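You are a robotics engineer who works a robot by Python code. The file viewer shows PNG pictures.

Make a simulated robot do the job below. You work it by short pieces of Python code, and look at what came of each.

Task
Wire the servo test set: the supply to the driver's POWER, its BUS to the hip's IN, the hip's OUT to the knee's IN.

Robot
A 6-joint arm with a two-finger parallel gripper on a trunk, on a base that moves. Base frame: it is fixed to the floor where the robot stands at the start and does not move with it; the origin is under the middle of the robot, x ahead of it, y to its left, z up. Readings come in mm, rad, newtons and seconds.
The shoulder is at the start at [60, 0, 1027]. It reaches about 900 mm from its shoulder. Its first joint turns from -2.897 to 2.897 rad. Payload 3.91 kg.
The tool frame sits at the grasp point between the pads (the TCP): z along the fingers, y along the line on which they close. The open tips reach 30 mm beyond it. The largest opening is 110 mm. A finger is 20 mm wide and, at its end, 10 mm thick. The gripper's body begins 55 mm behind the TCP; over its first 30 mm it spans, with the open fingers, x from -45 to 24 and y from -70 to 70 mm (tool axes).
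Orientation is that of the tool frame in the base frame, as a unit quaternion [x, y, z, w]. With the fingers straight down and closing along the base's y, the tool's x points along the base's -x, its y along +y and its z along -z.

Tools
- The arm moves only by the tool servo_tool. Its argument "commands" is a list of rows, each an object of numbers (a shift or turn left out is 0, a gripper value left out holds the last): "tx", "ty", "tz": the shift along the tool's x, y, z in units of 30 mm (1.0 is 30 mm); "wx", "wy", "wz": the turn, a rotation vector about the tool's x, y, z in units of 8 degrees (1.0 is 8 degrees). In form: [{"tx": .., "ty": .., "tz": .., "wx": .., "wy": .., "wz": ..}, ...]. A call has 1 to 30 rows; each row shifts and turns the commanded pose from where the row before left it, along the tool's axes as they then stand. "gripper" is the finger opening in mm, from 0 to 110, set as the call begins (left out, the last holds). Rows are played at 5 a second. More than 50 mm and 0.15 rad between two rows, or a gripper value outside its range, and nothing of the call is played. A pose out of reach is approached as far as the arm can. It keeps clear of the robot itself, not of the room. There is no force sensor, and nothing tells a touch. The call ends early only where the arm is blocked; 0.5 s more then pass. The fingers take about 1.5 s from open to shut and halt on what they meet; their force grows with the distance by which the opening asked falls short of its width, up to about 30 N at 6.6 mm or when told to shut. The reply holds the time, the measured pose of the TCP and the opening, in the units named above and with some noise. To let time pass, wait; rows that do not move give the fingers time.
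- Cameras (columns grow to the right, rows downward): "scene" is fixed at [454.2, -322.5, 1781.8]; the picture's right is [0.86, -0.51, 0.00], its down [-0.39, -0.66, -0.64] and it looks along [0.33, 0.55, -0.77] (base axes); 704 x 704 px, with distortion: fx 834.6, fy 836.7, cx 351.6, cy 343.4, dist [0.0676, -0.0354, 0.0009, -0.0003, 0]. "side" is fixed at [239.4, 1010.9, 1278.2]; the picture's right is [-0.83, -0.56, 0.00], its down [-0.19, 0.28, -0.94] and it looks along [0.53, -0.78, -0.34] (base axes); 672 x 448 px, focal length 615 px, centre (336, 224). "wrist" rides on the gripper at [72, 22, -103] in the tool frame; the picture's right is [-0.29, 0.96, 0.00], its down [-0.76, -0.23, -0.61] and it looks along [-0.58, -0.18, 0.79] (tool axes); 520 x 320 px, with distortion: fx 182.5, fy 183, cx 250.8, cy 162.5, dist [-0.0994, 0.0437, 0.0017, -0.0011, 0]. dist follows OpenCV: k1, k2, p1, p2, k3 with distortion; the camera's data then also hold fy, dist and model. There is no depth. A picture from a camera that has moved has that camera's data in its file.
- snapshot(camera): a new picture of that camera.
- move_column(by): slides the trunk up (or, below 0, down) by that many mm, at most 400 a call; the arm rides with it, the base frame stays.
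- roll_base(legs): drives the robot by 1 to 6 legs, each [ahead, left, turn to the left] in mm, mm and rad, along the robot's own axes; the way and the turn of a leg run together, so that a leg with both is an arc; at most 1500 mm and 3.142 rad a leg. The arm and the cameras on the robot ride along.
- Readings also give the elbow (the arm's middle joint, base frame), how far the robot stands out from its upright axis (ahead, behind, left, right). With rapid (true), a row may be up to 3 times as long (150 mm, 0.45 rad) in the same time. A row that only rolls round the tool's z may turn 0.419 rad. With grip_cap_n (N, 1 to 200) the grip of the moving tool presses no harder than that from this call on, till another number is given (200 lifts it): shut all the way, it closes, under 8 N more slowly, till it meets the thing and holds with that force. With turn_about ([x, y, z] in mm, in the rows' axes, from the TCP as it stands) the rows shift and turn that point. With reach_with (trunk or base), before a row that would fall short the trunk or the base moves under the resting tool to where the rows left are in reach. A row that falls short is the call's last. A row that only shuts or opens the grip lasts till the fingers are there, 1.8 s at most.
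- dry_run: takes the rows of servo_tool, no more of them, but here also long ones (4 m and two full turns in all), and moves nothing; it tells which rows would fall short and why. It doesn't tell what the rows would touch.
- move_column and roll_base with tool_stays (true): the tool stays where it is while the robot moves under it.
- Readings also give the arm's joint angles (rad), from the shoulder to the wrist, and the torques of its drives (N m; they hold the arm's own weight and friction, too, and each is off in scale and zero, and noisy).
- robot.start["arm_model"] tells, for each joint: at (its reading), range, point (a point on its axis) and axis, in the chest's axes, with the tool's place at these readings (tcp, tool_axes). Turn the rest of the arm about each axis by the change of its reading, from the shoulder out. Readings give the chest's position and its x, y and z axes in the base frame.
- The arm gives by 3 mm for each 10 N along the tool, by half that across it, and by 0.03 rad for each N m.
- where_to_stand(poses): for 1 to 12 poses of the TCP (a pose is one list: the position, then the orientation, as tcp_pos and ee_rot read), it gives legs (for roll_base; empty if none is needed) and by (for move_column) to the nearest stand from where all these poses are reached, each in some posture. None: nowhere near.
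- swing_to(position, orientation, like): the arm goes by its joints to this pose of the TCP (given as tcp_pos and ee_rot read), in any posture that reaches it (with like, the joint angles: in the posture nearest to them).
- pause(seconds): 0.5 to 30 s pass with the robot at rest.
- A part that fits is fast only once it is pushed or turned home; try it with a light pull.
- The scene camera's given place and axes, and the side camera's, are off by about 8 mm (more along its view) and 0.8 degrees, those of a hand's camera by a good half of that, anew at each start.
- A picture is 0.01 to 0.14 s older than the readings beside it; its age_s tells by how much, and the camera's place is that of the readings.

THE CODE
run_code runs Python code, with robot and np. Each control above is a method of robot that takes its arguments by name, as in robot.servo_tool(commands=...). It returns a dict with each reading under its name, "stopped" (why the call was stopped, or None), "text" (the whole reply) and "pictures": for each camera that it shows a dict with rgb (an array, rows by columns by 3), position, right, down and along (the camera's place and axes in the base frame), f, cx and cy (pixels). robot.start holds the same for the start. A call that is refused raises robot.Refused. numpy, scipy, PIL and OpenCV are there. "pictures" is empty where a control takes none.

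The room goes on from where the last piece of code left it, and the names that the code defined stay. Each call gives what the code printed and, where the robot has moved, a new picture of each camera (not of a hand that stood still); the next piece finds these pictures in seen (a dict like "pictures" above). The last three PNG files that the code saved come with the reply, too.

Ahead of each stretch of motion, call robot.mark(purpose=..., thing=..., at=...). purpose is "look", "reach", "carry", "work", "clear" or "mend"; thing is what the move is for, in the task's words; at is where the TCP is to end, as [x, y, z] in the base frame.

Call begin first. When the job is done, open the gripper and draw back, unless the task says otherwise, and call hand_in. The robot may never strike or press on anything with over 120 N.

Request:
begin()

```text
The code runs in /workdir/runs/start0.
time_s: 0.0
tcp_pos: [389.3, -237.9, 1106.7]
ee_rot: [0.0, 1.0, 0.0, 0.0]
gripper_width: 109.9
joint angles: [0.625, 0.293, 0.0, 1.401, 0.0, 1.447, -0.625]
joint torques: [0.64, -10.47, 0.11, -9.56, -0.08, 0.13, 0.11]
elbow: [125.7, -43.4, 1384.5]
trunk travel left (down, up): [-467.0, 123.0]
robot x, y, heading: [-2.6, 2.3, -0.001]
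stands out: [444.0, 296.0, 296.0, 308.0]
chest position: [-0.1, 0.2, 1026.9]
chest axes: [[1.0, 0.0, -0.0004], [0.0, 1.0, 0.0], [0.0004, 0.0, 1.0]]
at 0 s; pictures: scene, wrist, side
```

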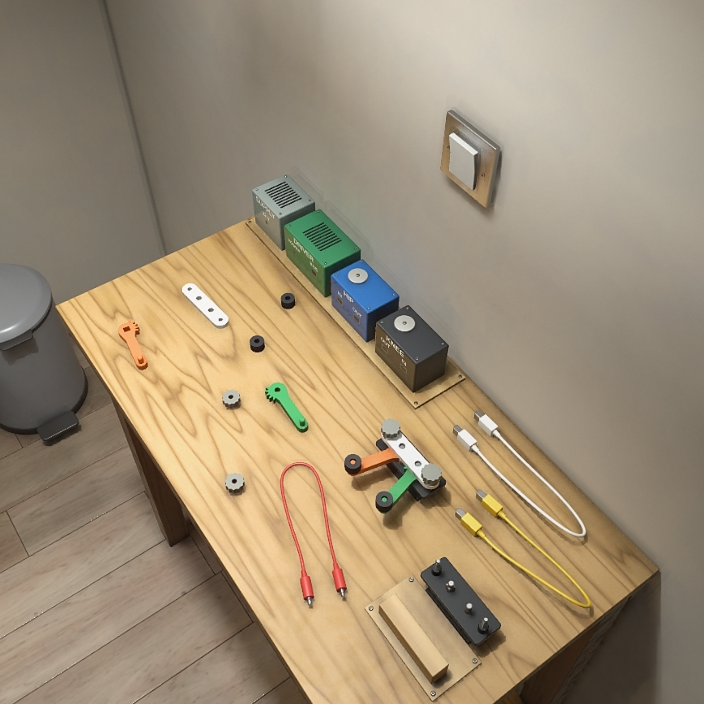

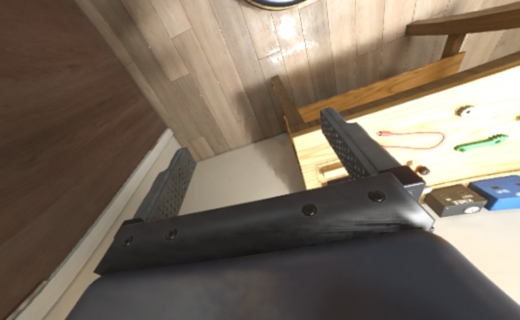

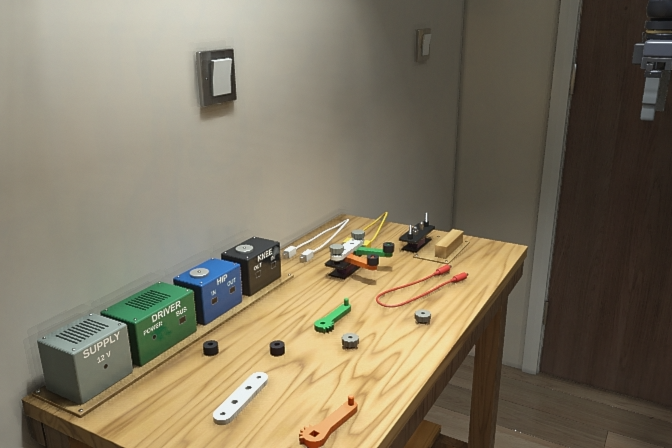

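```python
import numpy as np, cv2, json
from PIL import Image
st=robot.start
for k,v in st.items():
    if k not in('pictures','text'): print(k,v)
for c,p in st['pictures'].items():
    print(c,{k:v for k,v in p.items() if k!='rgb'},p['rgb'].shape)
def crop(rgb,x0,y0,x1,y1,s,name):
    im=Image.fromarray(rgb[y0:y1,x0:x1]).resize(((x1-x0)*s,(y1-y0)*s),Image.LANCZOS); im.save(name)
P=st['pictures']
crop(P['scene']['rgb'],230,160,480,420,4,'a.png')
crop(P['side']['rgb'],20,220,320,430,4,'b.png')
crop(P['scene']['rgb'],260,390,610,630,4,'c.png')
```

```text
stopped None
time_s 0.0
tcp_pos [389.3, -237.9, 1106.7]
ee_rot [0.0, 1.0, 0.0, 0.0]
gripper_width 109.9
joint angles [0.625, 0.293, 0.0, 1.401, 0.0, 1.447, -0.625]
joint torques [0.64, -10.47, 0.11, -9.56, -0.08, 0.13, 0.11]
elbow [125.7, -43.4, 1384.5]
trunk travel left (down, up) [-467.0, 123.0]
robot x, y, heading [-2.6, 2.3, -0.001]
stands out [444.0, 296.0, 296.0, 308.0]
chest position [-0.1, 0.2, 1026.9]
chest axes [[1.0, 0.0, -0.0004], [0.0, 1.0, 0.0], [0.0004, 0.0, 1.0]]
arm_model {'at': [0.62535, 0.29391, 0.0, 1.40115, 0.0, 1.44653, -0.62518], 'range': [[-2.86234, 2.86234], [-1.46608, 2.05949], [0.0, 0.0], [0.03491, 2.6529], [-2.86234, 2.86234], [-2.00713, 2.00713], [-3.00197, 3.00197]], 'point': [[59.7, 0.0, -165.4], [59.6, 0.0, 0.2], [85.2, -18.5, 104.7], [121.7, -44.9, 357.3], [205.2, -105.2, 314.2], [389.1, -237.9, 286.0], [389.1, -237.9, 216.0]], 'axis': [[0.0004, 0.0, -1.0], [0.5853, 0.8108, 0.0002], [0.0, 0.0, 0.0], [0.5853, 0.8108, 0.0002], [0.8046, -0.5808, -0.1237], [0.5853, 0.8108, 0.0001], [0.0003, -0.0001, -1.0]], 'slides': [False, False, False, False, False, False, False], 'tcp': [389.1, -237.9, 81.0], 'tool_axes': [[-1.0, 0.0001, -0.0003], [0.0001, 1.0, -0.0001], [0.0003, -0.0001, -1.0]]}
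scene {'position': array([ 454.2, -322.5, 1781.8]), 'right': array([ 0.8587, -0.5124,  0.    ]), 'down': array([-0.3944, -0.661 , -0.6384]), 'along': array([ 0.3271,  0.5482, -0.7697]), 'f': 834.6, 'cx': 351.6, 'cy': 343.4, 'fy': 836.7, 'dist': array([ 0.0676, -0.0354,  0.0009, -0.0003,  0.    ]), 'model': 'radial', 'age_s': 0.083} (704, 704, 3)
wrist {'position': array([ 315.7, -217.1, 1210.2]), 'right': array([2.903e-01, 9.569e-01, 6.000e-04]), 'down': array([ 0.7585, -0.2304,  0.6096]), 'along': array([ 0.5835, -0.1765, -0.7927]), 'f': 182.5, 'cx': 250.8, 'cy': 162.5, 'fy': 183.0, 'dist': array([-0.0994,  0.0437,  0.0017, -0.0011,  0.    ]), 'model': 'radial', 'age_s': 0.038} (320, 520, 3)
side {'position': array([ 239.4, 1010.9, 1278.2]), 'right': array([-0.8285, -0.56  ,  0.    ]), 'down': array([-0.188 ,  0.2781, -0.942 ]), 'along': array([ 0.5275, -0.7804, -0.3357]), 'f': 615.4, 'cx': 336.0, 'cy': 224.0, 'age_s': 0.099} (448, 672, 3)
at 0 s; pictures: a.png, b.png, c.png
```

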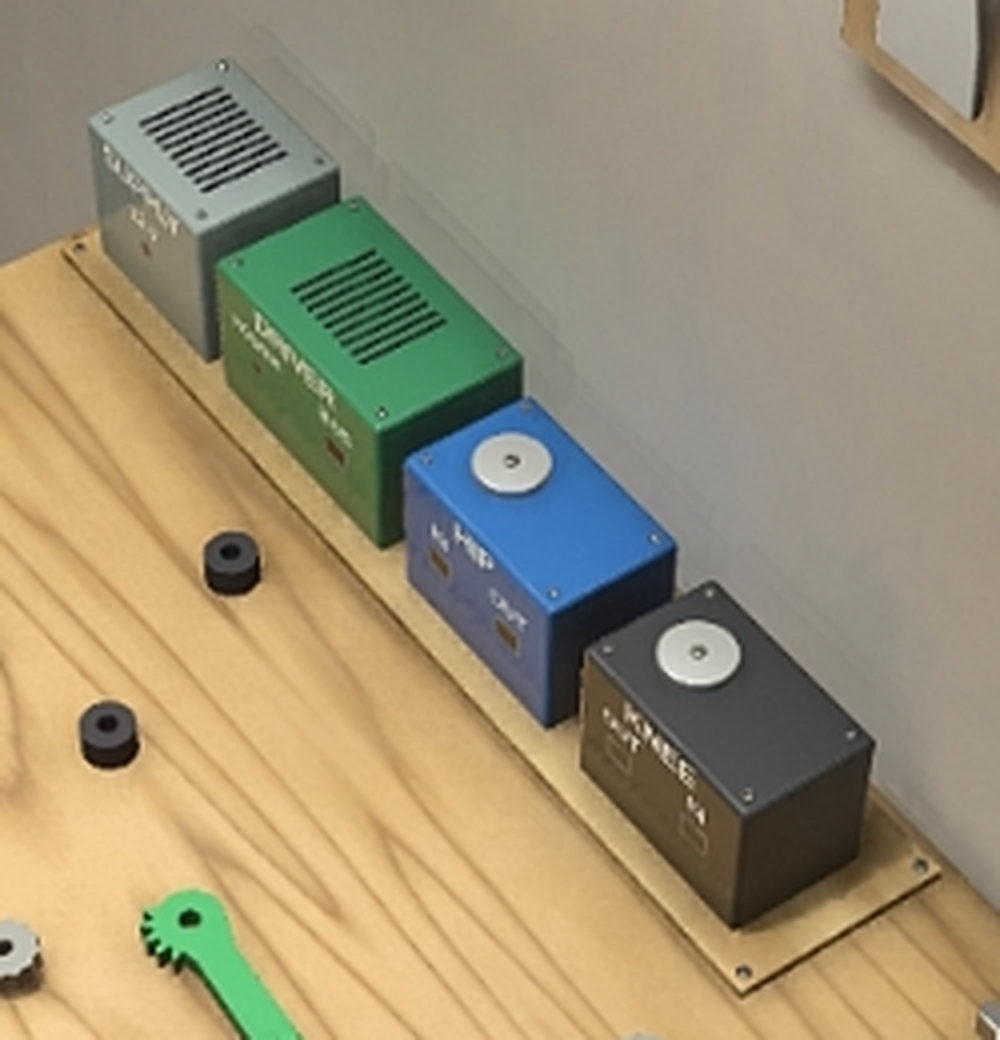

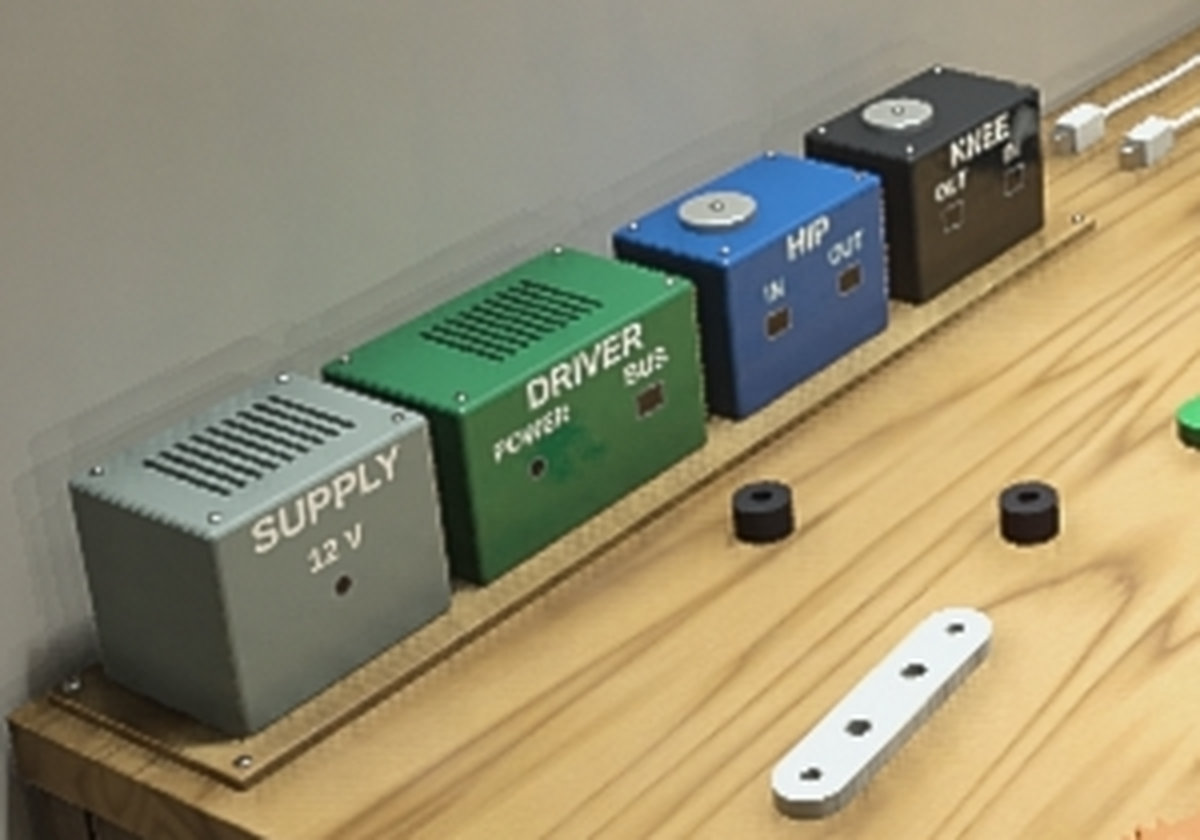

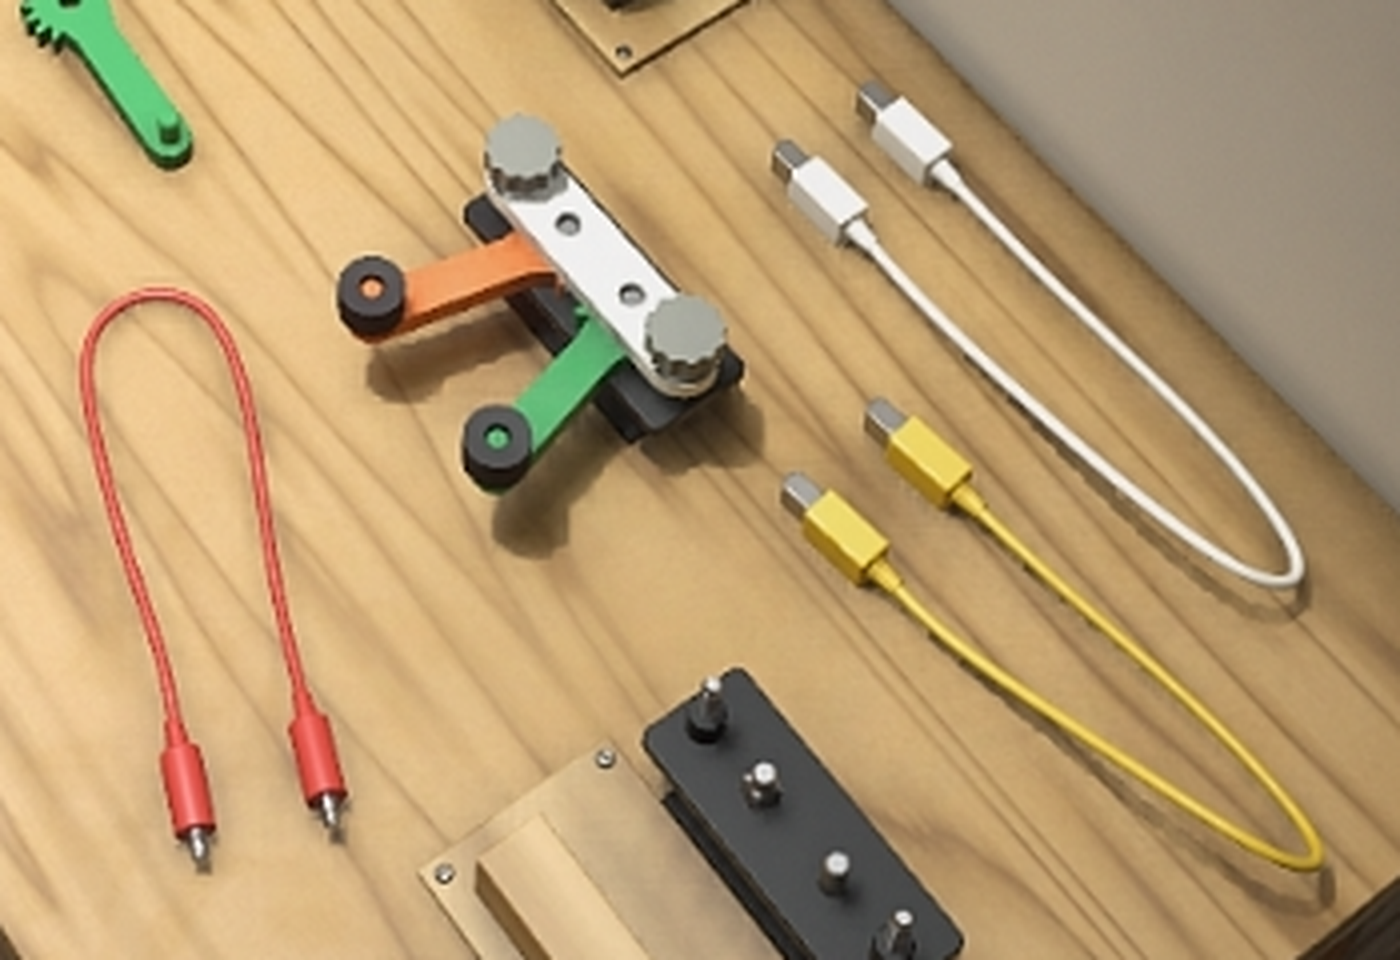

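```python
from scipy.spatial.transform import Rotation as Rot
def avg(cam,n=8):
    L=[]
    for i in range(n):
        r=robot.snapshot(camera=cam); p=r['pictures'][cam]; L.append(p['rgb'].astype(np.float32))
    p=dict(p); p['rgb']=np.clip(np.mean(L,0)+.5,0,255).astype(np.uint8); p['all']=L
    return p
S0=avg('scene'); D0=avg('side')
print(np.std(np.array(S0['all']),0).mean(), np.std(np.array(D0['all']),0).mean())
def KD(p):
    K=np.array([[p['f'],0,p['cx']],[0,p.get('fy',p['f']),p['cy']],[0,0,1.]]); d=np.array(p.get('dist',np.zeros(5)),float); return K,d
def camR(p):
    R=np.array([p['right'],p['down'],p['along']],float)
    u,s,vt=np.linalg.svd(R); return u@vt
def ray(p,uv):
    K,d=KD(p); x=cv2.undistortPointsIter(np.array([[uv]],float),K,d,None,None,(3,100,1e-9))[0,0]
    v=camR(p).T@np.array([x[0],x[1],1]); return np.array(p['position'],float),v/np.linalg.norm(v)
def proj(p,X):
    K,d=KD(p); X=np.atleast_2d(np.array(X,float)); Xc=(X-p['position'])@camR(p).T
    return cv2.projectPoints(Xc,np.zeros(3),np.zeros(3),K,d)[0][:,0].squeeze()
def onz(p,uv,z):
    o,v=ray(p,uv); return o+v*(z-o[2])/v[2]
def tri(obs):
    A=np.zeros((3,3));b=np.zeros(3);rs=[]
    for p,uv in obs:
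        o,v=ray(p,uv);M=np.eye(3)-np.outer(v,v);A+=M;b+=M@o;rs.append((o,M))
    X=np.linalg.solve(A,b); return X,[round(float(np.linalg.norm(M@(X-o))),1) for o,M in rs]
from PIL import ImageDraw
def zoom(p,x0,y0,x1,y1,s,name,grid=10,pts=None,gam=1.0):
    rgb=p['rgb'] if isinstance(p,dict) else p
    a=rgb[y0:y1,x0:x1]
    if gam!=1: a=(255*(a/255.)**gam).astype(np.uint8)
    im=Image.fromarray(a).resize(((x1-x0)*s,(y1-y0)*s),Image.BICUBIC); d=ImageDraw.Draw(im)
    if grid:
        for x in range((x0//grid+1)*grid,x1,grid):
            X=(x-x0+.5)*s; d.line([(X,0),(X,8)],fill=(255,0,255)); d.text((X+2,8),str(x),fill=(255,0,255))
        for y in range((y0//grid+1)*grid,y1,grid):
            Y=(y-y0+.5)*s; d.line([(0,Y),(8,Y)],fill=(255,0,255)); d.text((10,Y-5),str(y),fill=(255,0,255))
    if pts is not None:
        for q in np.atleast_2d(pts):
            X=(q[0]-x0+.5)*s;Y=(q[1]-y0+.5)*s; d.line([(X-4,Y),(X+4,Y)],fill=(255,0,0)); d.line([(X,Y-4),(X,Y+4)],fill=(255,0,0))
    im.save(name)
zoom(S0,440,395,530,485,12,'a.png'); zoom(S0,440,475,520,545,12,'b.png'); zoom(S0,285,550,365,620,12,'c.png')
```

```text
0.6904723 0.6907611
at 0 s; pictures: a.png, b.png, c.png
```

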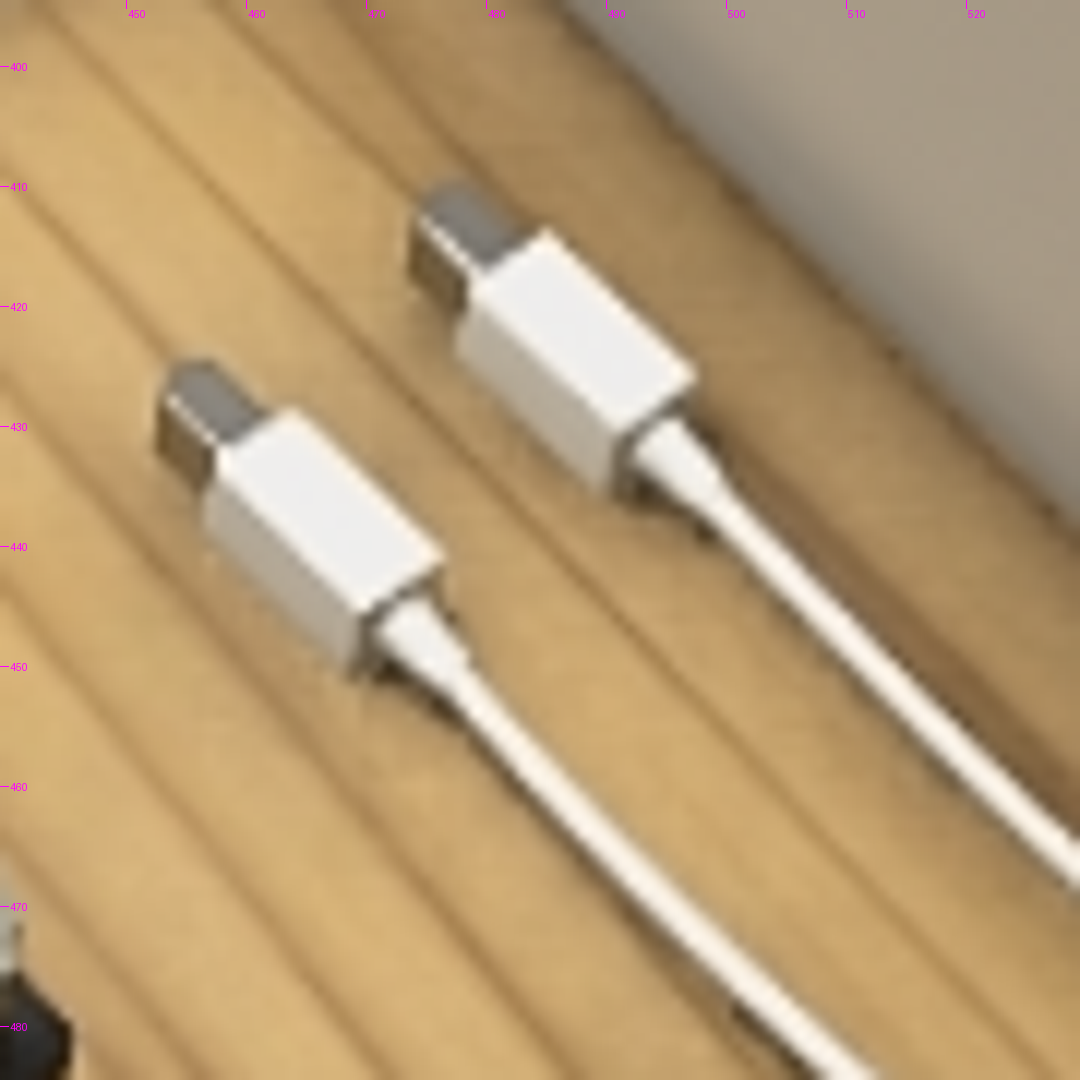

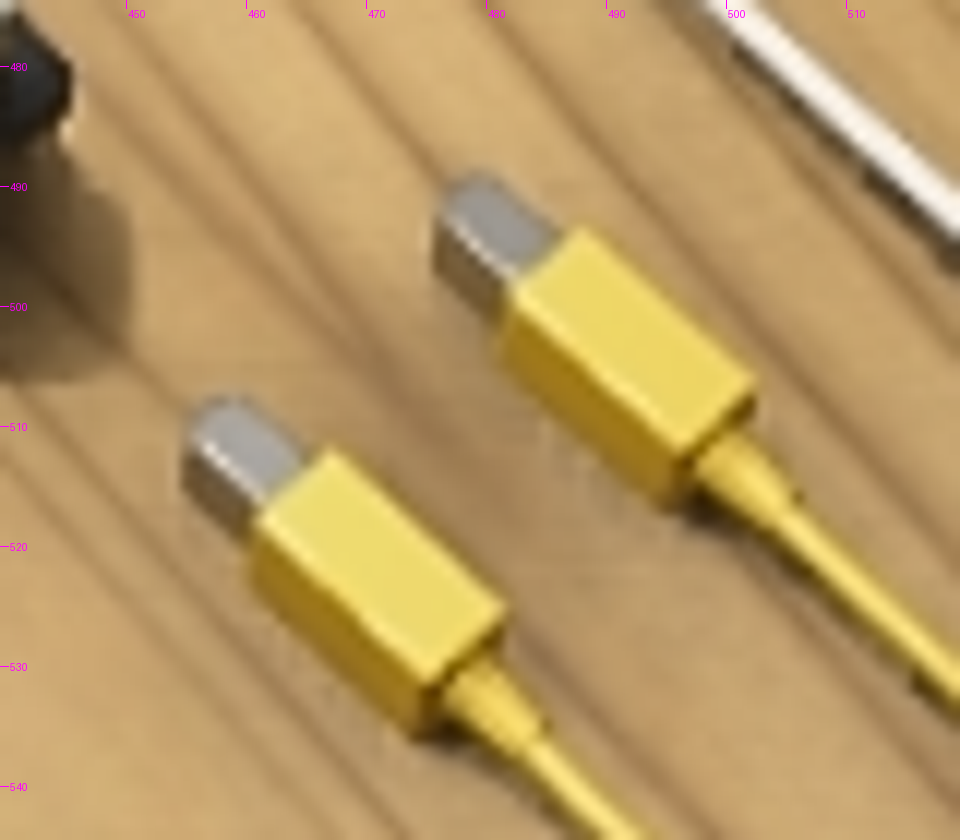

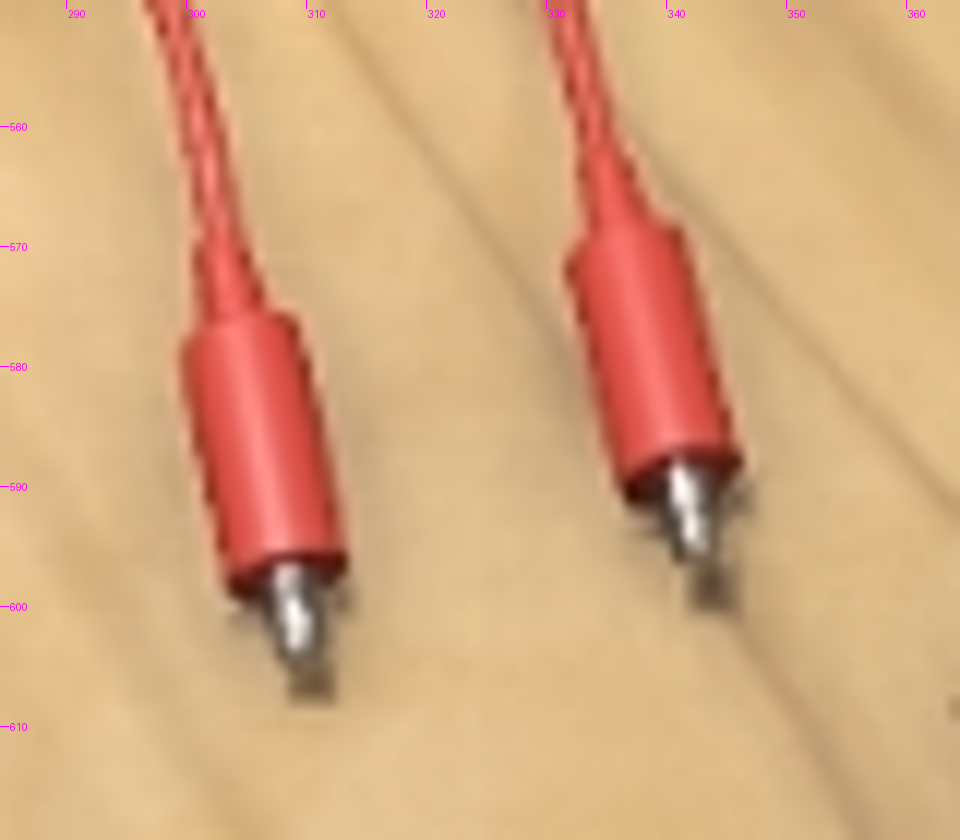

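```python
zoom(S0,240,168,370,305,8,'a.png'); zoom(S0,320,250,475,415,7,'b.png'); zoom(D0,20,270,210,425,6,'c.png')
```

```text
at 0 s; pictures: a.png, b.png, c.png
```

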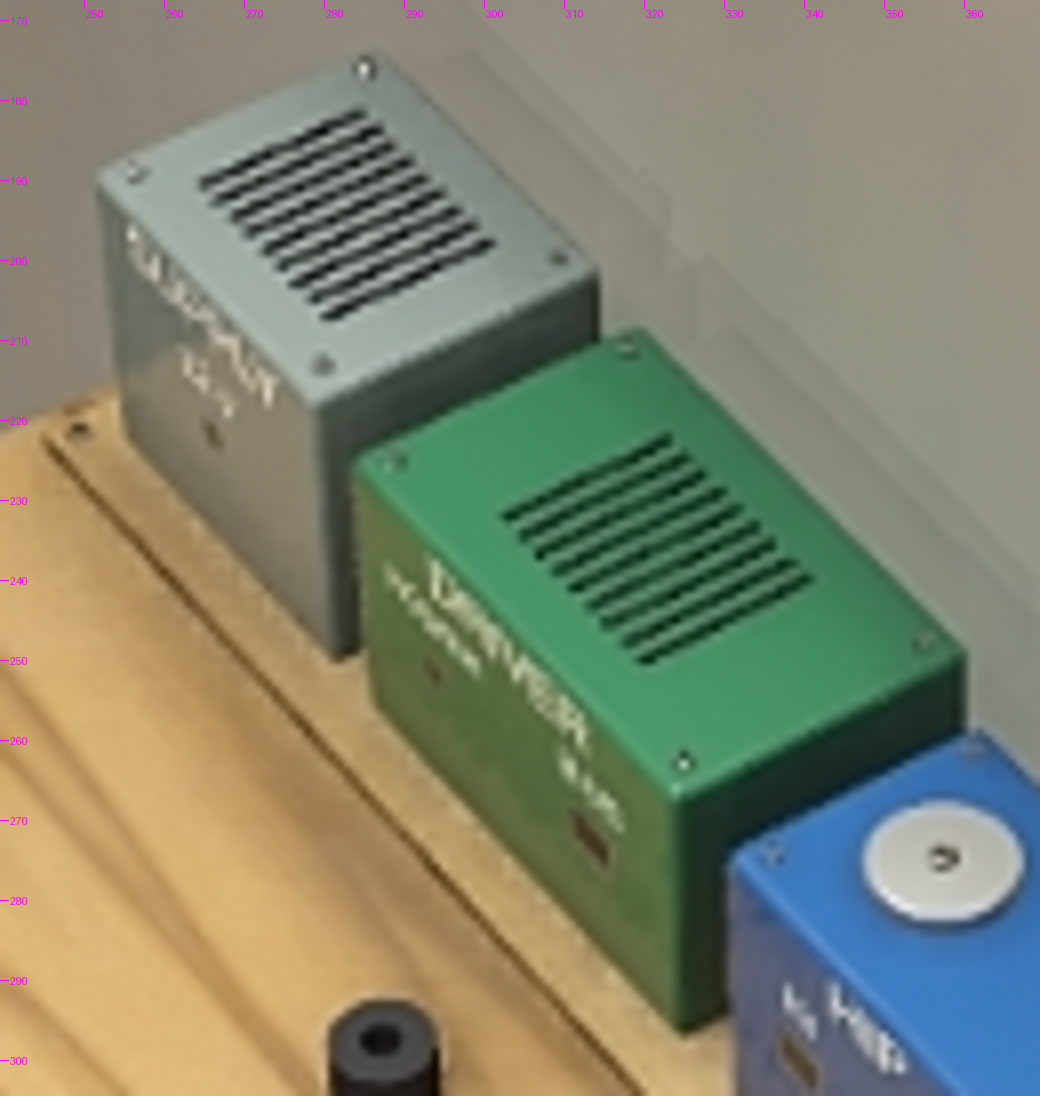

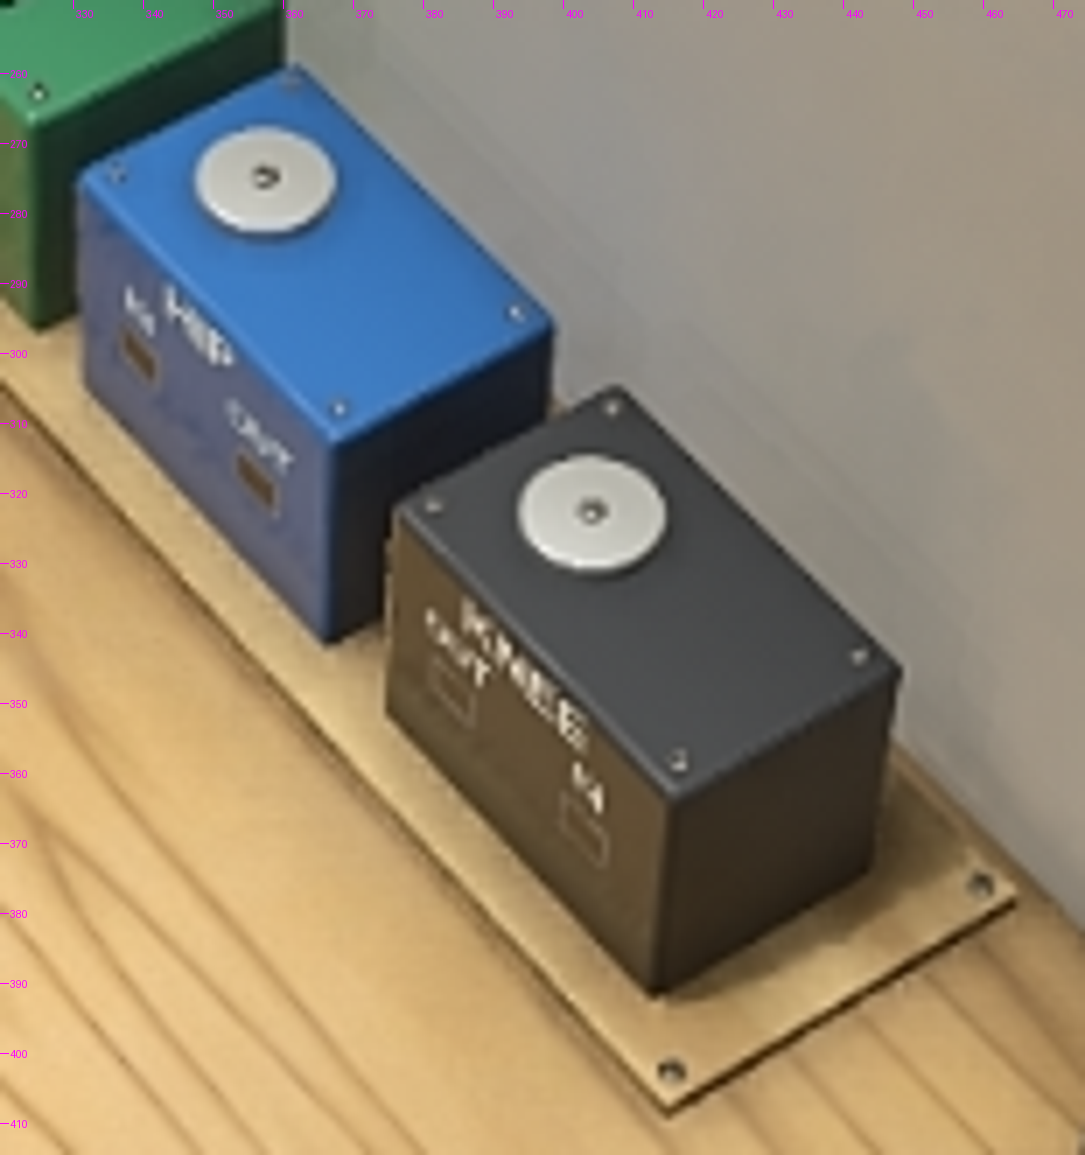

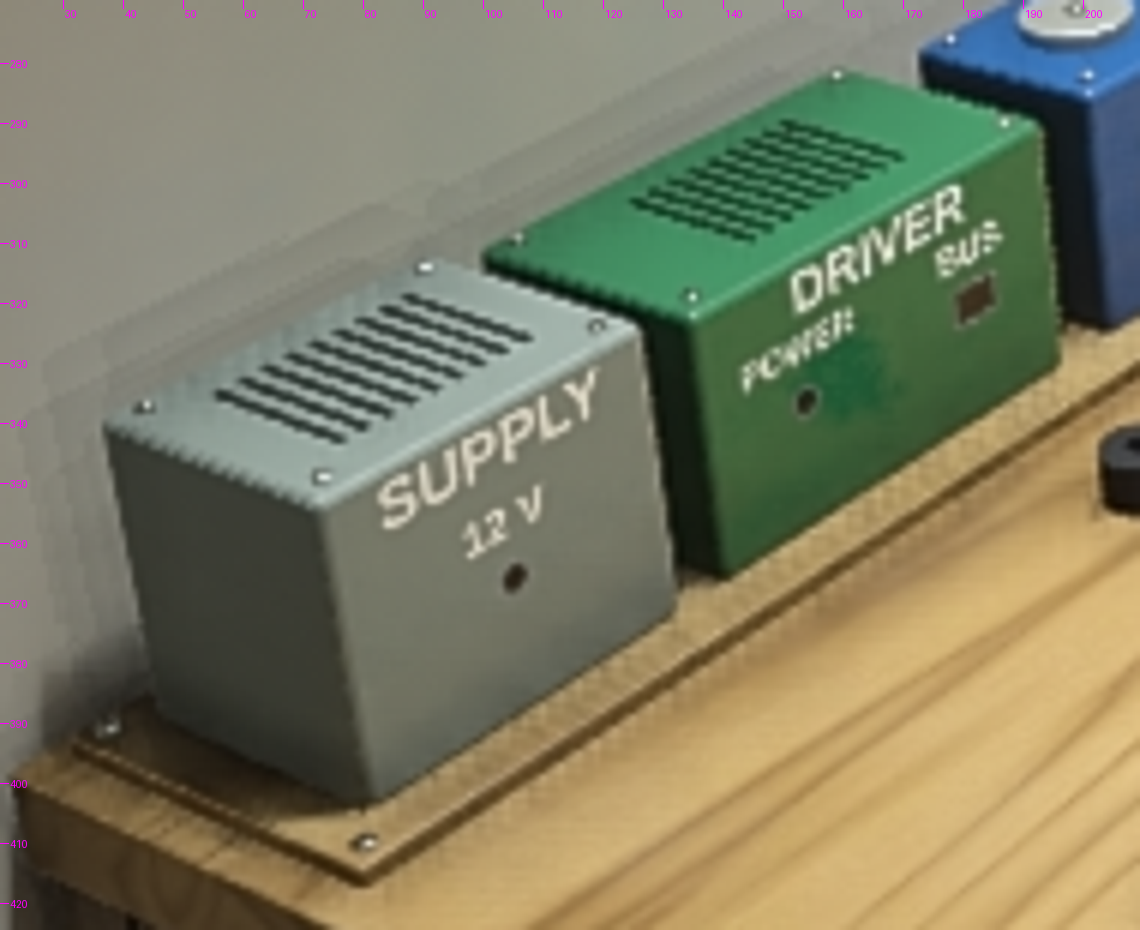

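```python
zoom(D0,165,225,325,335,7,'a.png'); zoom(D0,310,200,540,335,5,'b.png'); zoom(D0,420,260,480,300,16,'c.png')
```

```text
at 0 s; pictures: a.png, b.png, c.png
```

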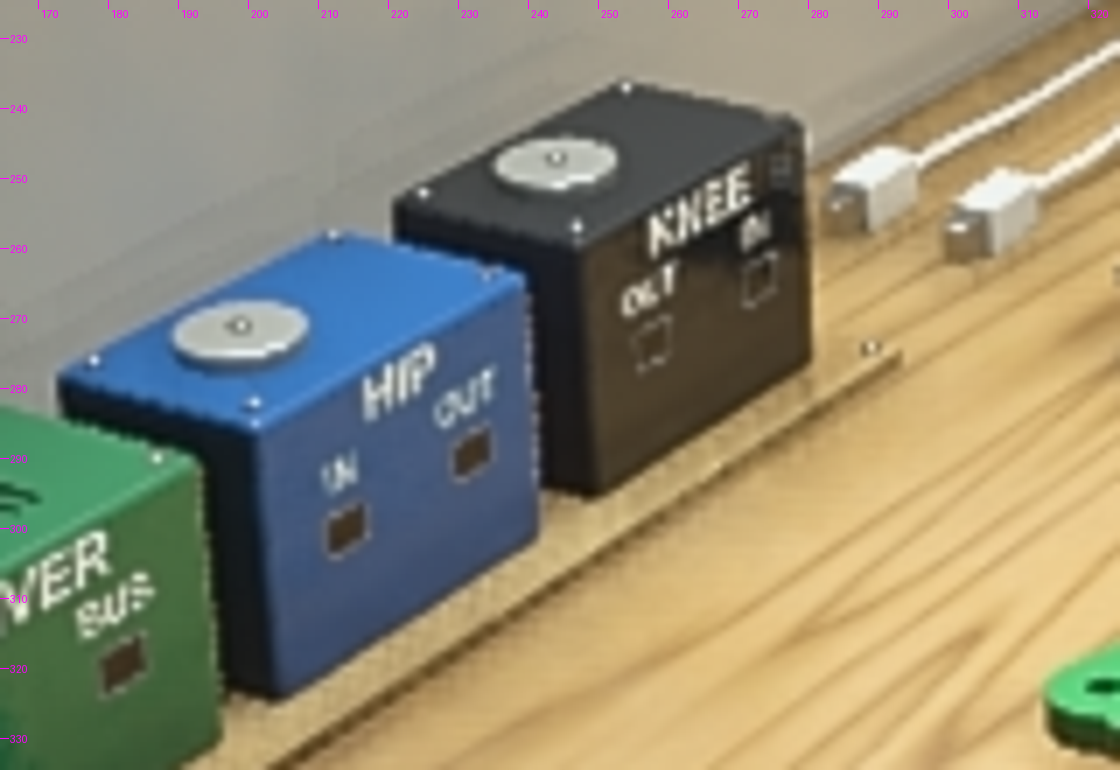

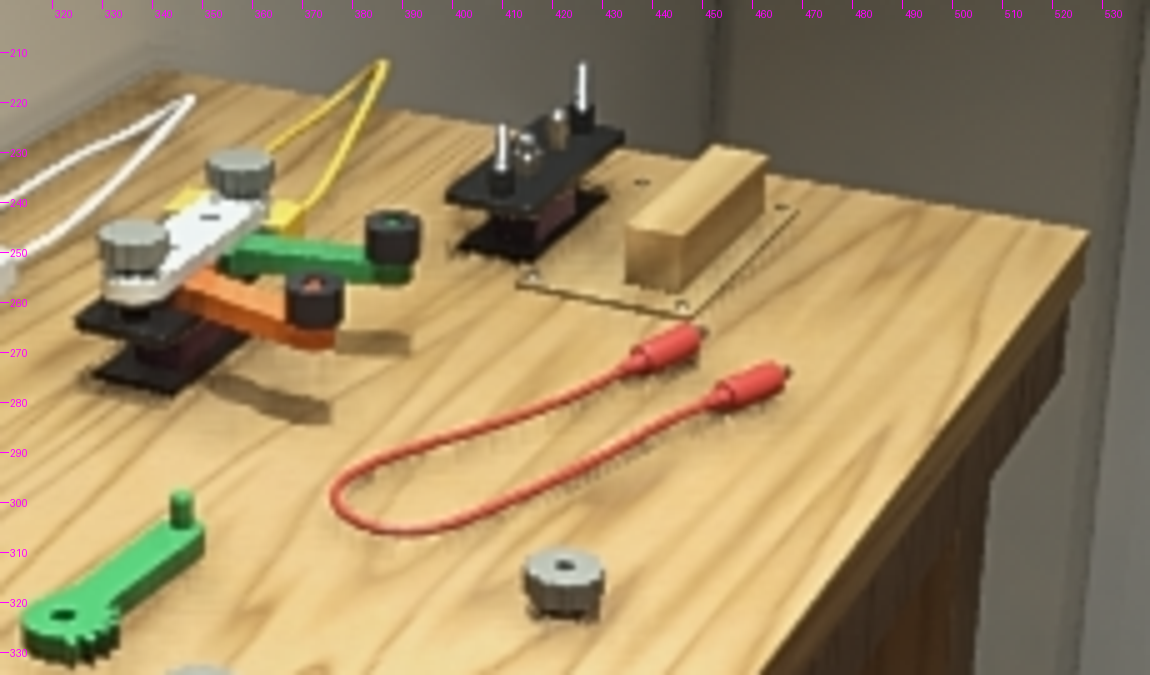

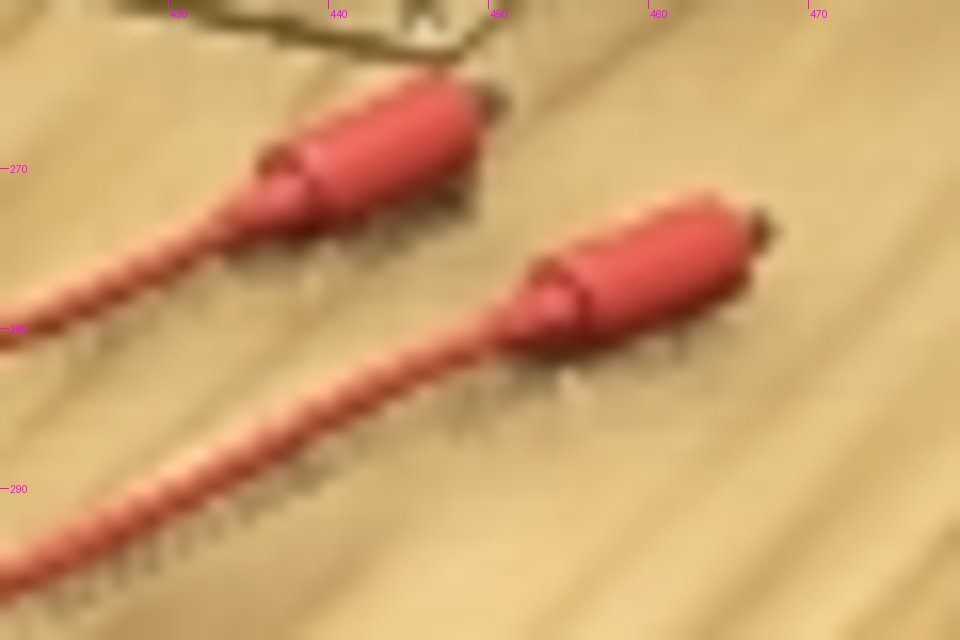

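```python
def Z(x0,y0,s): return lambda X,Y:(x0+X/s-.5,y0+Y/s-.5)
sa=Z(240,168,8); sb=Z(320,250,7); da=Z(20,270,6); db=Z(165,225,7); dc=Z(310,200,5)
F={
'sup_FL':(sa(134,173),da(323,476)),'sup_BL':(sa(366,68),da(146,406)),'sup_BR':(sa(559,258),da(425,267)),'sup_FR':(sa(323,364),da(597,326)),
'drv_FL':(sa(397,461),da(692,296)),'drv_BL':(sa(627,347),da(518,238)),'drv_BR':(sa(923,640),da(837,75)),'drv_FR':(sa(684,762),da(1005,121)),
'hip_FL':(sb(117,173),db(254,403)),'hip_BL':(sb(292,82),db(94,359)),'hip_BR':(sb(516,312),db(333,235)),'hip_FR':(sb(340,408),db(490,272)),
'kne_FL':(sb(433,504),db(577,226)),'kne_BL':(sb(612,406),db(424,192)),'kne_BR':(sb(860,655),db(626,88)),
'hip_hub':(sb(265,176),db(239,325)),'kne_hub':(sb(591,511),db(556,158)),
'pl_FL':(sa(79,431),da(366,843)),'pl_FR':(sb(672,1071),db(871,348)),
's12':(sa(213,435),da(514,578)),'sPOW':(sa(433,673),da(806,401)),'sBUS':(sa(592,840),da(975,299)),
'sHIN':(sb(139,356),db(346,528)),'sHOUT':(sb(257,484),db(472,453)),'sKOUT':(sb(452,694),db(653,345)),'sKIN':(sb(584,829),db(759,278)),
'cornerFR':((None),dc(1088,233)),
}
for k,(a,b) in F.items():
    if a is None: continue
    X,e=tri([(S0,a),(D0,b)]); print(k,X.round(1),e)
zoom(S0,355,545,520,704,6,'a.png'); zoom(S0,110,270,320,500,5,'b.png'); zoom(D0,190,290,440,448,5,'c.png')
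```

```text
sup_FL [858.3 658.7 897.3] [5.4, 5.4]
sup_BL [913.2 662.6 897.7] [6.0, 6.0]
sup_BR [919.4 592.6 896.7] [5.8, 5.8]
sup_FR [864.5 589.1 897. ] [5.4, 5.4]
drv_FL [866.7 563.  891.6] [5.0, 5.0]
drv_BL [920.9 567.7 892.3] [5.3, 5.3]
drv_BR [929.5 467.8 891.5] [4.7, 4.7]
drv_FR [874.5 463.2 891.6] [4.3, 4.3]
hip_FL [876.7 433.8 891.7] [4.4, 4.4]
hip_BL [922.2 437.3 892. ] [4.7, 4.7]
hip_BR [928.5 357.5 891.3] [3.8, 3.8]
hip_FR [883.1 353.4 891.4] [3.8, 3.8]
kne_FL [885.4 321.6 891.3] [4.0, 4.0]
kne_BL [931.  325.3 890.9] [4.2, 4.2]
kne_BR [937.1 245.3 890.8] [4.0, 4.0]
hip_hub [901.3 413.5 896.1] [4.1, 4.1]
kne_hub [909.9 300.8 895.8] [3.5, 3.5]
pl_FL [843.8 671.1 824.9] [6.0, 6.0]
pl_FR [880.2 219.5 822.7] [3.5, 3.5]
s12 [854.2 623.5 856.7] [5.3, 5.3]
sPOW [860.5 540.8 856.5] [4.7, 4.7]
sBUS [865.4 485.4 856. ] [4.5, 4.5]
sHIN [870.9 415.3 855.8] [4.0, 4.0]
sHOUT [874.3 371.7 855.3] [3.8, 3.8]
sKOUT [879.7 303.  854.9] [3.4, 3.4]
sKIN [883.2 259.1 855.9] [3.6, 3.6]
at 0 s; pictures: a.png, b.png, c.png
```

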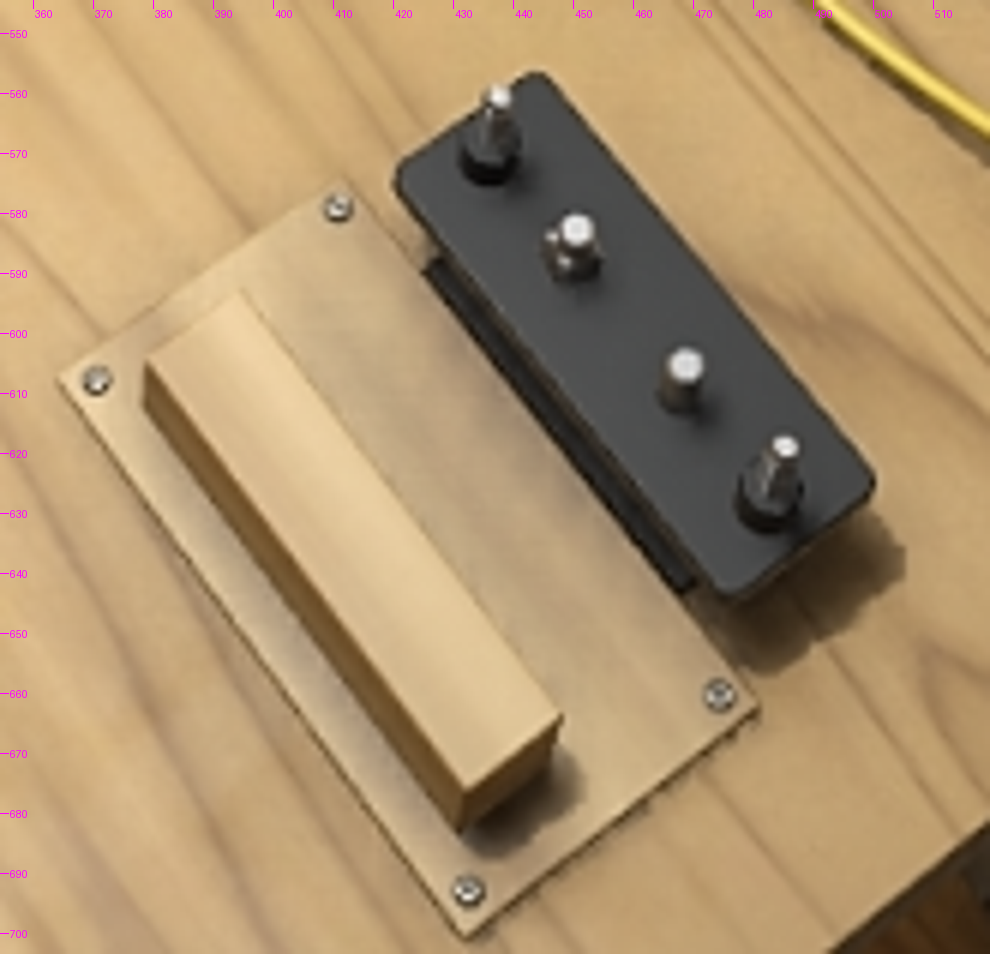

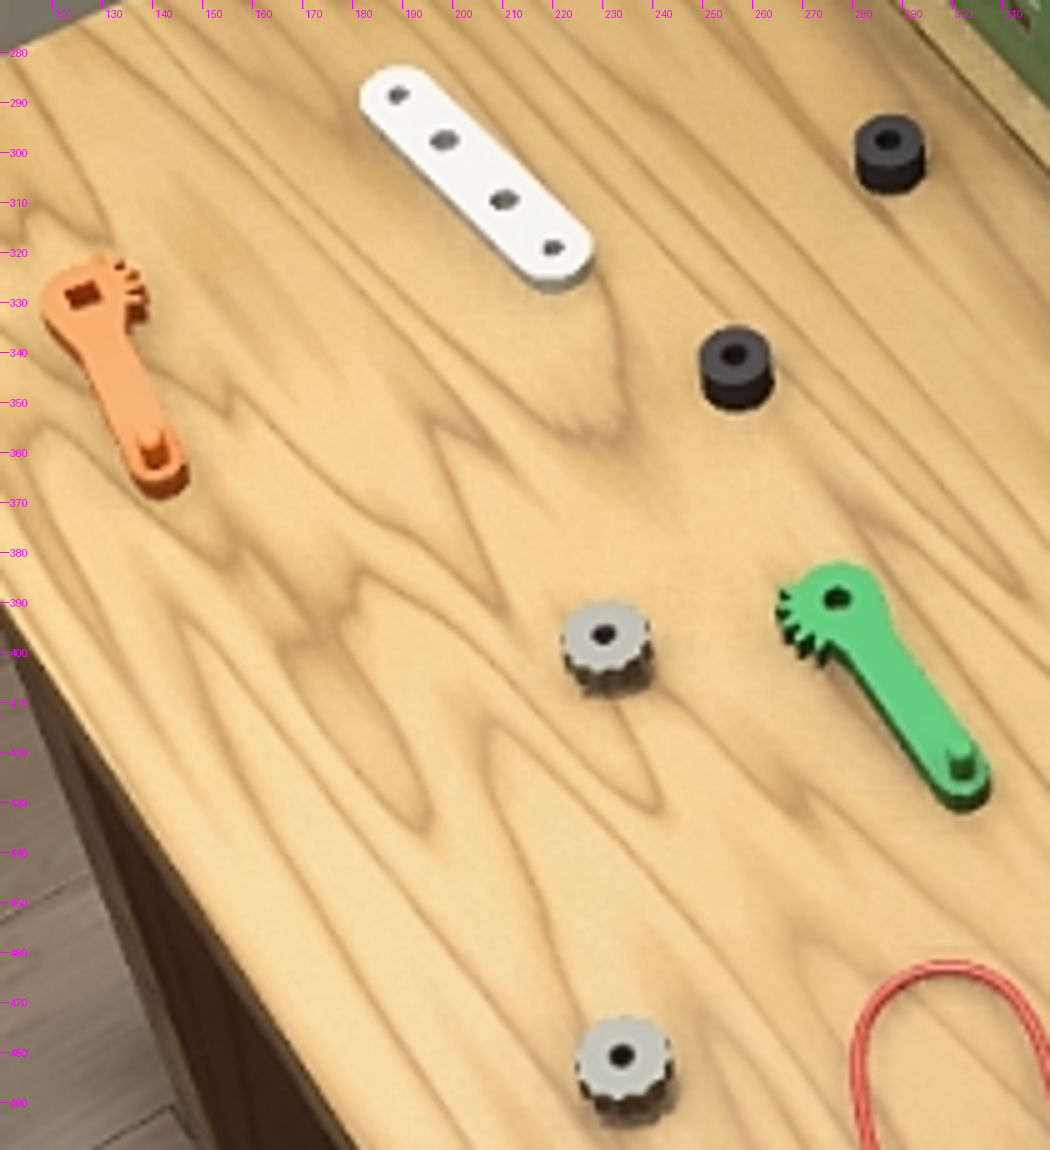

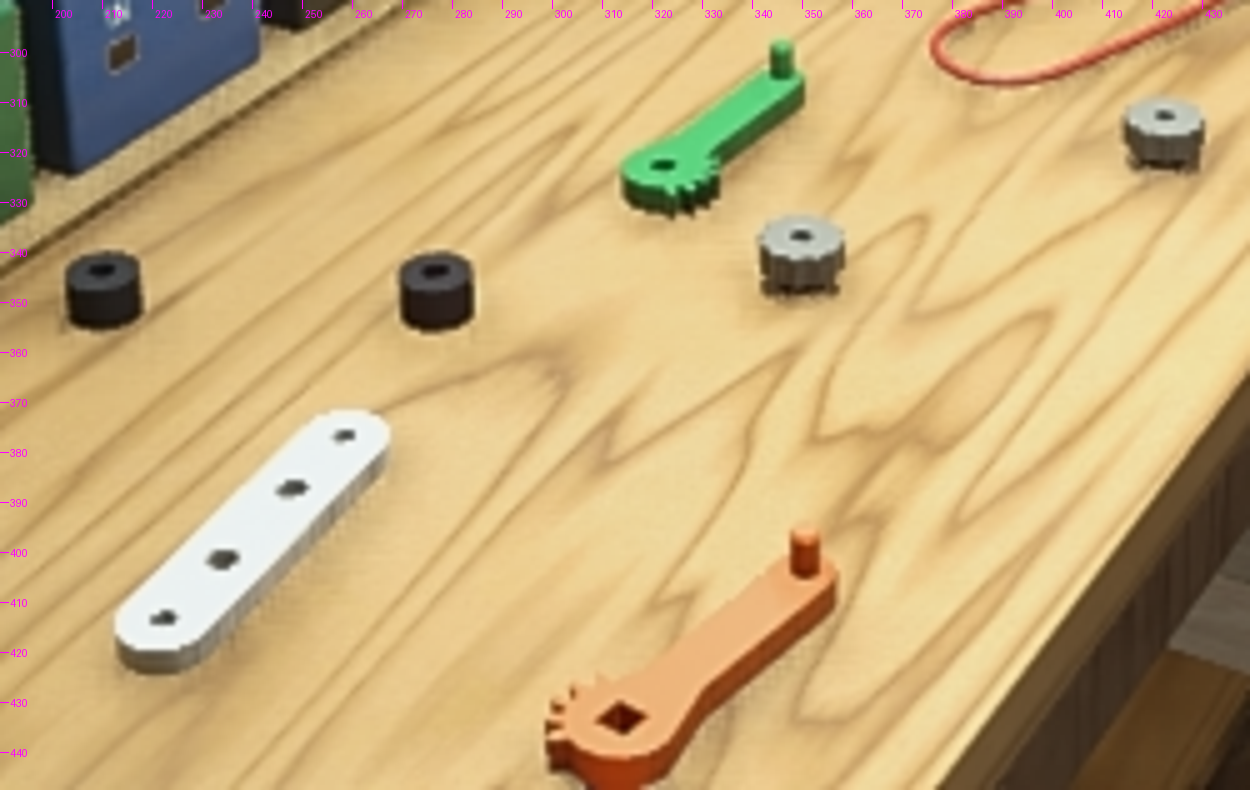

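```python
sc=Z(355,545,6); sd=Z(110,270,5); dd=Z(190,290,5)
F.pop('cornerFR',None)
F.update({
'w1':(sd(399,95),dd(164,618)),'w2':(sd(444,140),dd(223,559)),'w3':(sd(504,200),dd(292,488)),'w4':(sd(553,247),dd(345,435)),
'blk1':(sd(888,140),dd(102,270)),'blk2':(sd(734,355),dd(435,270)),'nut1':(sd(604,634),dd(801,236)),'nut2':(sd(622,1055),dd(1164,116)),
'grnH':(sd(837,598),dd(663,165)),'orgH':(sd(83,294),dd(622,717)),
'fx1':(sc(338,207),dc(533,274)),'fx2':(sc(97,381),dc(683,305)),'fx3':(sc(719,694),dc(643,183)),'fx4':(sc(468,890),dc(782,208)),
'pin1':(sc(499,96),dc(502,127)),'pin4':(sc(785,446),dc(583,64)),
})
for k,(a,b) in F.items():
    X,e=tri([(S0,a),(D0,b)]); print(k,X.round(1),e)
zoom(D0,610,0,672,135,8,'a.png')
W0=avg('wrist',4); zoom(W0,0,0,520,320,3,'b.png',grid=20)
print(proj(D0,st['tcp_pos']))
```

```text
sup_FL [858.3 658.7 897.3] [5.4, 5.4]
sup_BL [913.2 662.6 897.7] [6.0, 6.0]
sup_BR [919.4 592.6 896.7] [5.8, 5.8]
sup_FR [864.5 589.1 897. ] [5.4, 5.4]
drv_FL [866.7 563.  891.6] [5.0, 5.0]
drv_BL [920.9 567.7 892.3] [5.3, 5.3]
drv_BR [929.5 467.8 891.5] [4.7, 4.7]
drv_FR [874.5 463.2 891.6] [4.3, 4.3]
hip_FL [876.7 433.8 891.7] [4.4, 4.4]
hip_BL [922.2 437.3 892. ] [4.7, 4.7]
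hip_BR [928.5 357.5 891.3] [3.8, 3.8]
hip_FR [883.1 353.4 891.4] [3.8, 3.8]
kne_FL [885.4 321.6 891.3] [4.0, 4.0]
kne_BL [931.  325.3 890.9] [4.2, 4.2]
kne_BR [937.1 245.3 890.8] [4.0, 4.0]
hip_hub [901.3 413.5 896.1] [4.1, 4.1]
kne_hub [909.9 300.8 895.8] [3.5, 3.5]
pl_FL [843.8 671.1 824.9] [6.0, 6.0]
pl_FR [880.2 219.5 822.7] [3.5, 3.5]
s12 [854.2 623.5 856.7] [5.3, 5.3]
sPOW [860.5 540.8 856.5] [4.7, 4.7]
sBUS [865.4 485.4 856. ] [4.5, 4.5]
sHIN [870.9 415.3 855.8] [4.0, 4.0]
sHOUT [874.3 371.7 855.3] [3.8, 3.8]
sKOUT [879.7 303.  854.9] [3.4, 3.4]
sKIN [883.2 259.1 855.9] [3.6, 3.6]
w1 [695.5 582.  825.5] [3.9, 3.9]
w2 [699.6 557.2 825.6] [3.9, 3.9]
w3 [705.4 525.4 825.3] [3.6, 3.6]
w4 [709.9 500.1 825.4] [3.7, 3.7]
blk1 [815.7 481.8 830.8] [4.2, 4.2]
blk2 [736.7 429.8 830.7] [3.3, 3.3]
nut1 [660.1 357.6 831.3] [2.7, 2.7]
nut2 [606.5 233.8 831.1] [2.3, 2.3]
grnH [722.8 338.1 826.5] [3.1, 3.1]
orgH [581.5 553.4 828.2] [2.9, 2.9]
fx1 [732.4   7.5 822.1] [2.4, 2.4]
fx2 [672.    2.2 821.6] [2.8, 2.8]
fx3 [ 740.8 -108.4  822. ] [3.0, 3.0]
fx4 [ 680.6 -113.1  822.1] [2.8, 2.8]
pin1 [756.2  -7.6 873.7] [2.6, 2.6]
pin4 [762.1 -90.6 875.4] [2.4, 2.4]
[654.51350213 105.52108785]
at 0 s; pictures: a.png, b.png
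```

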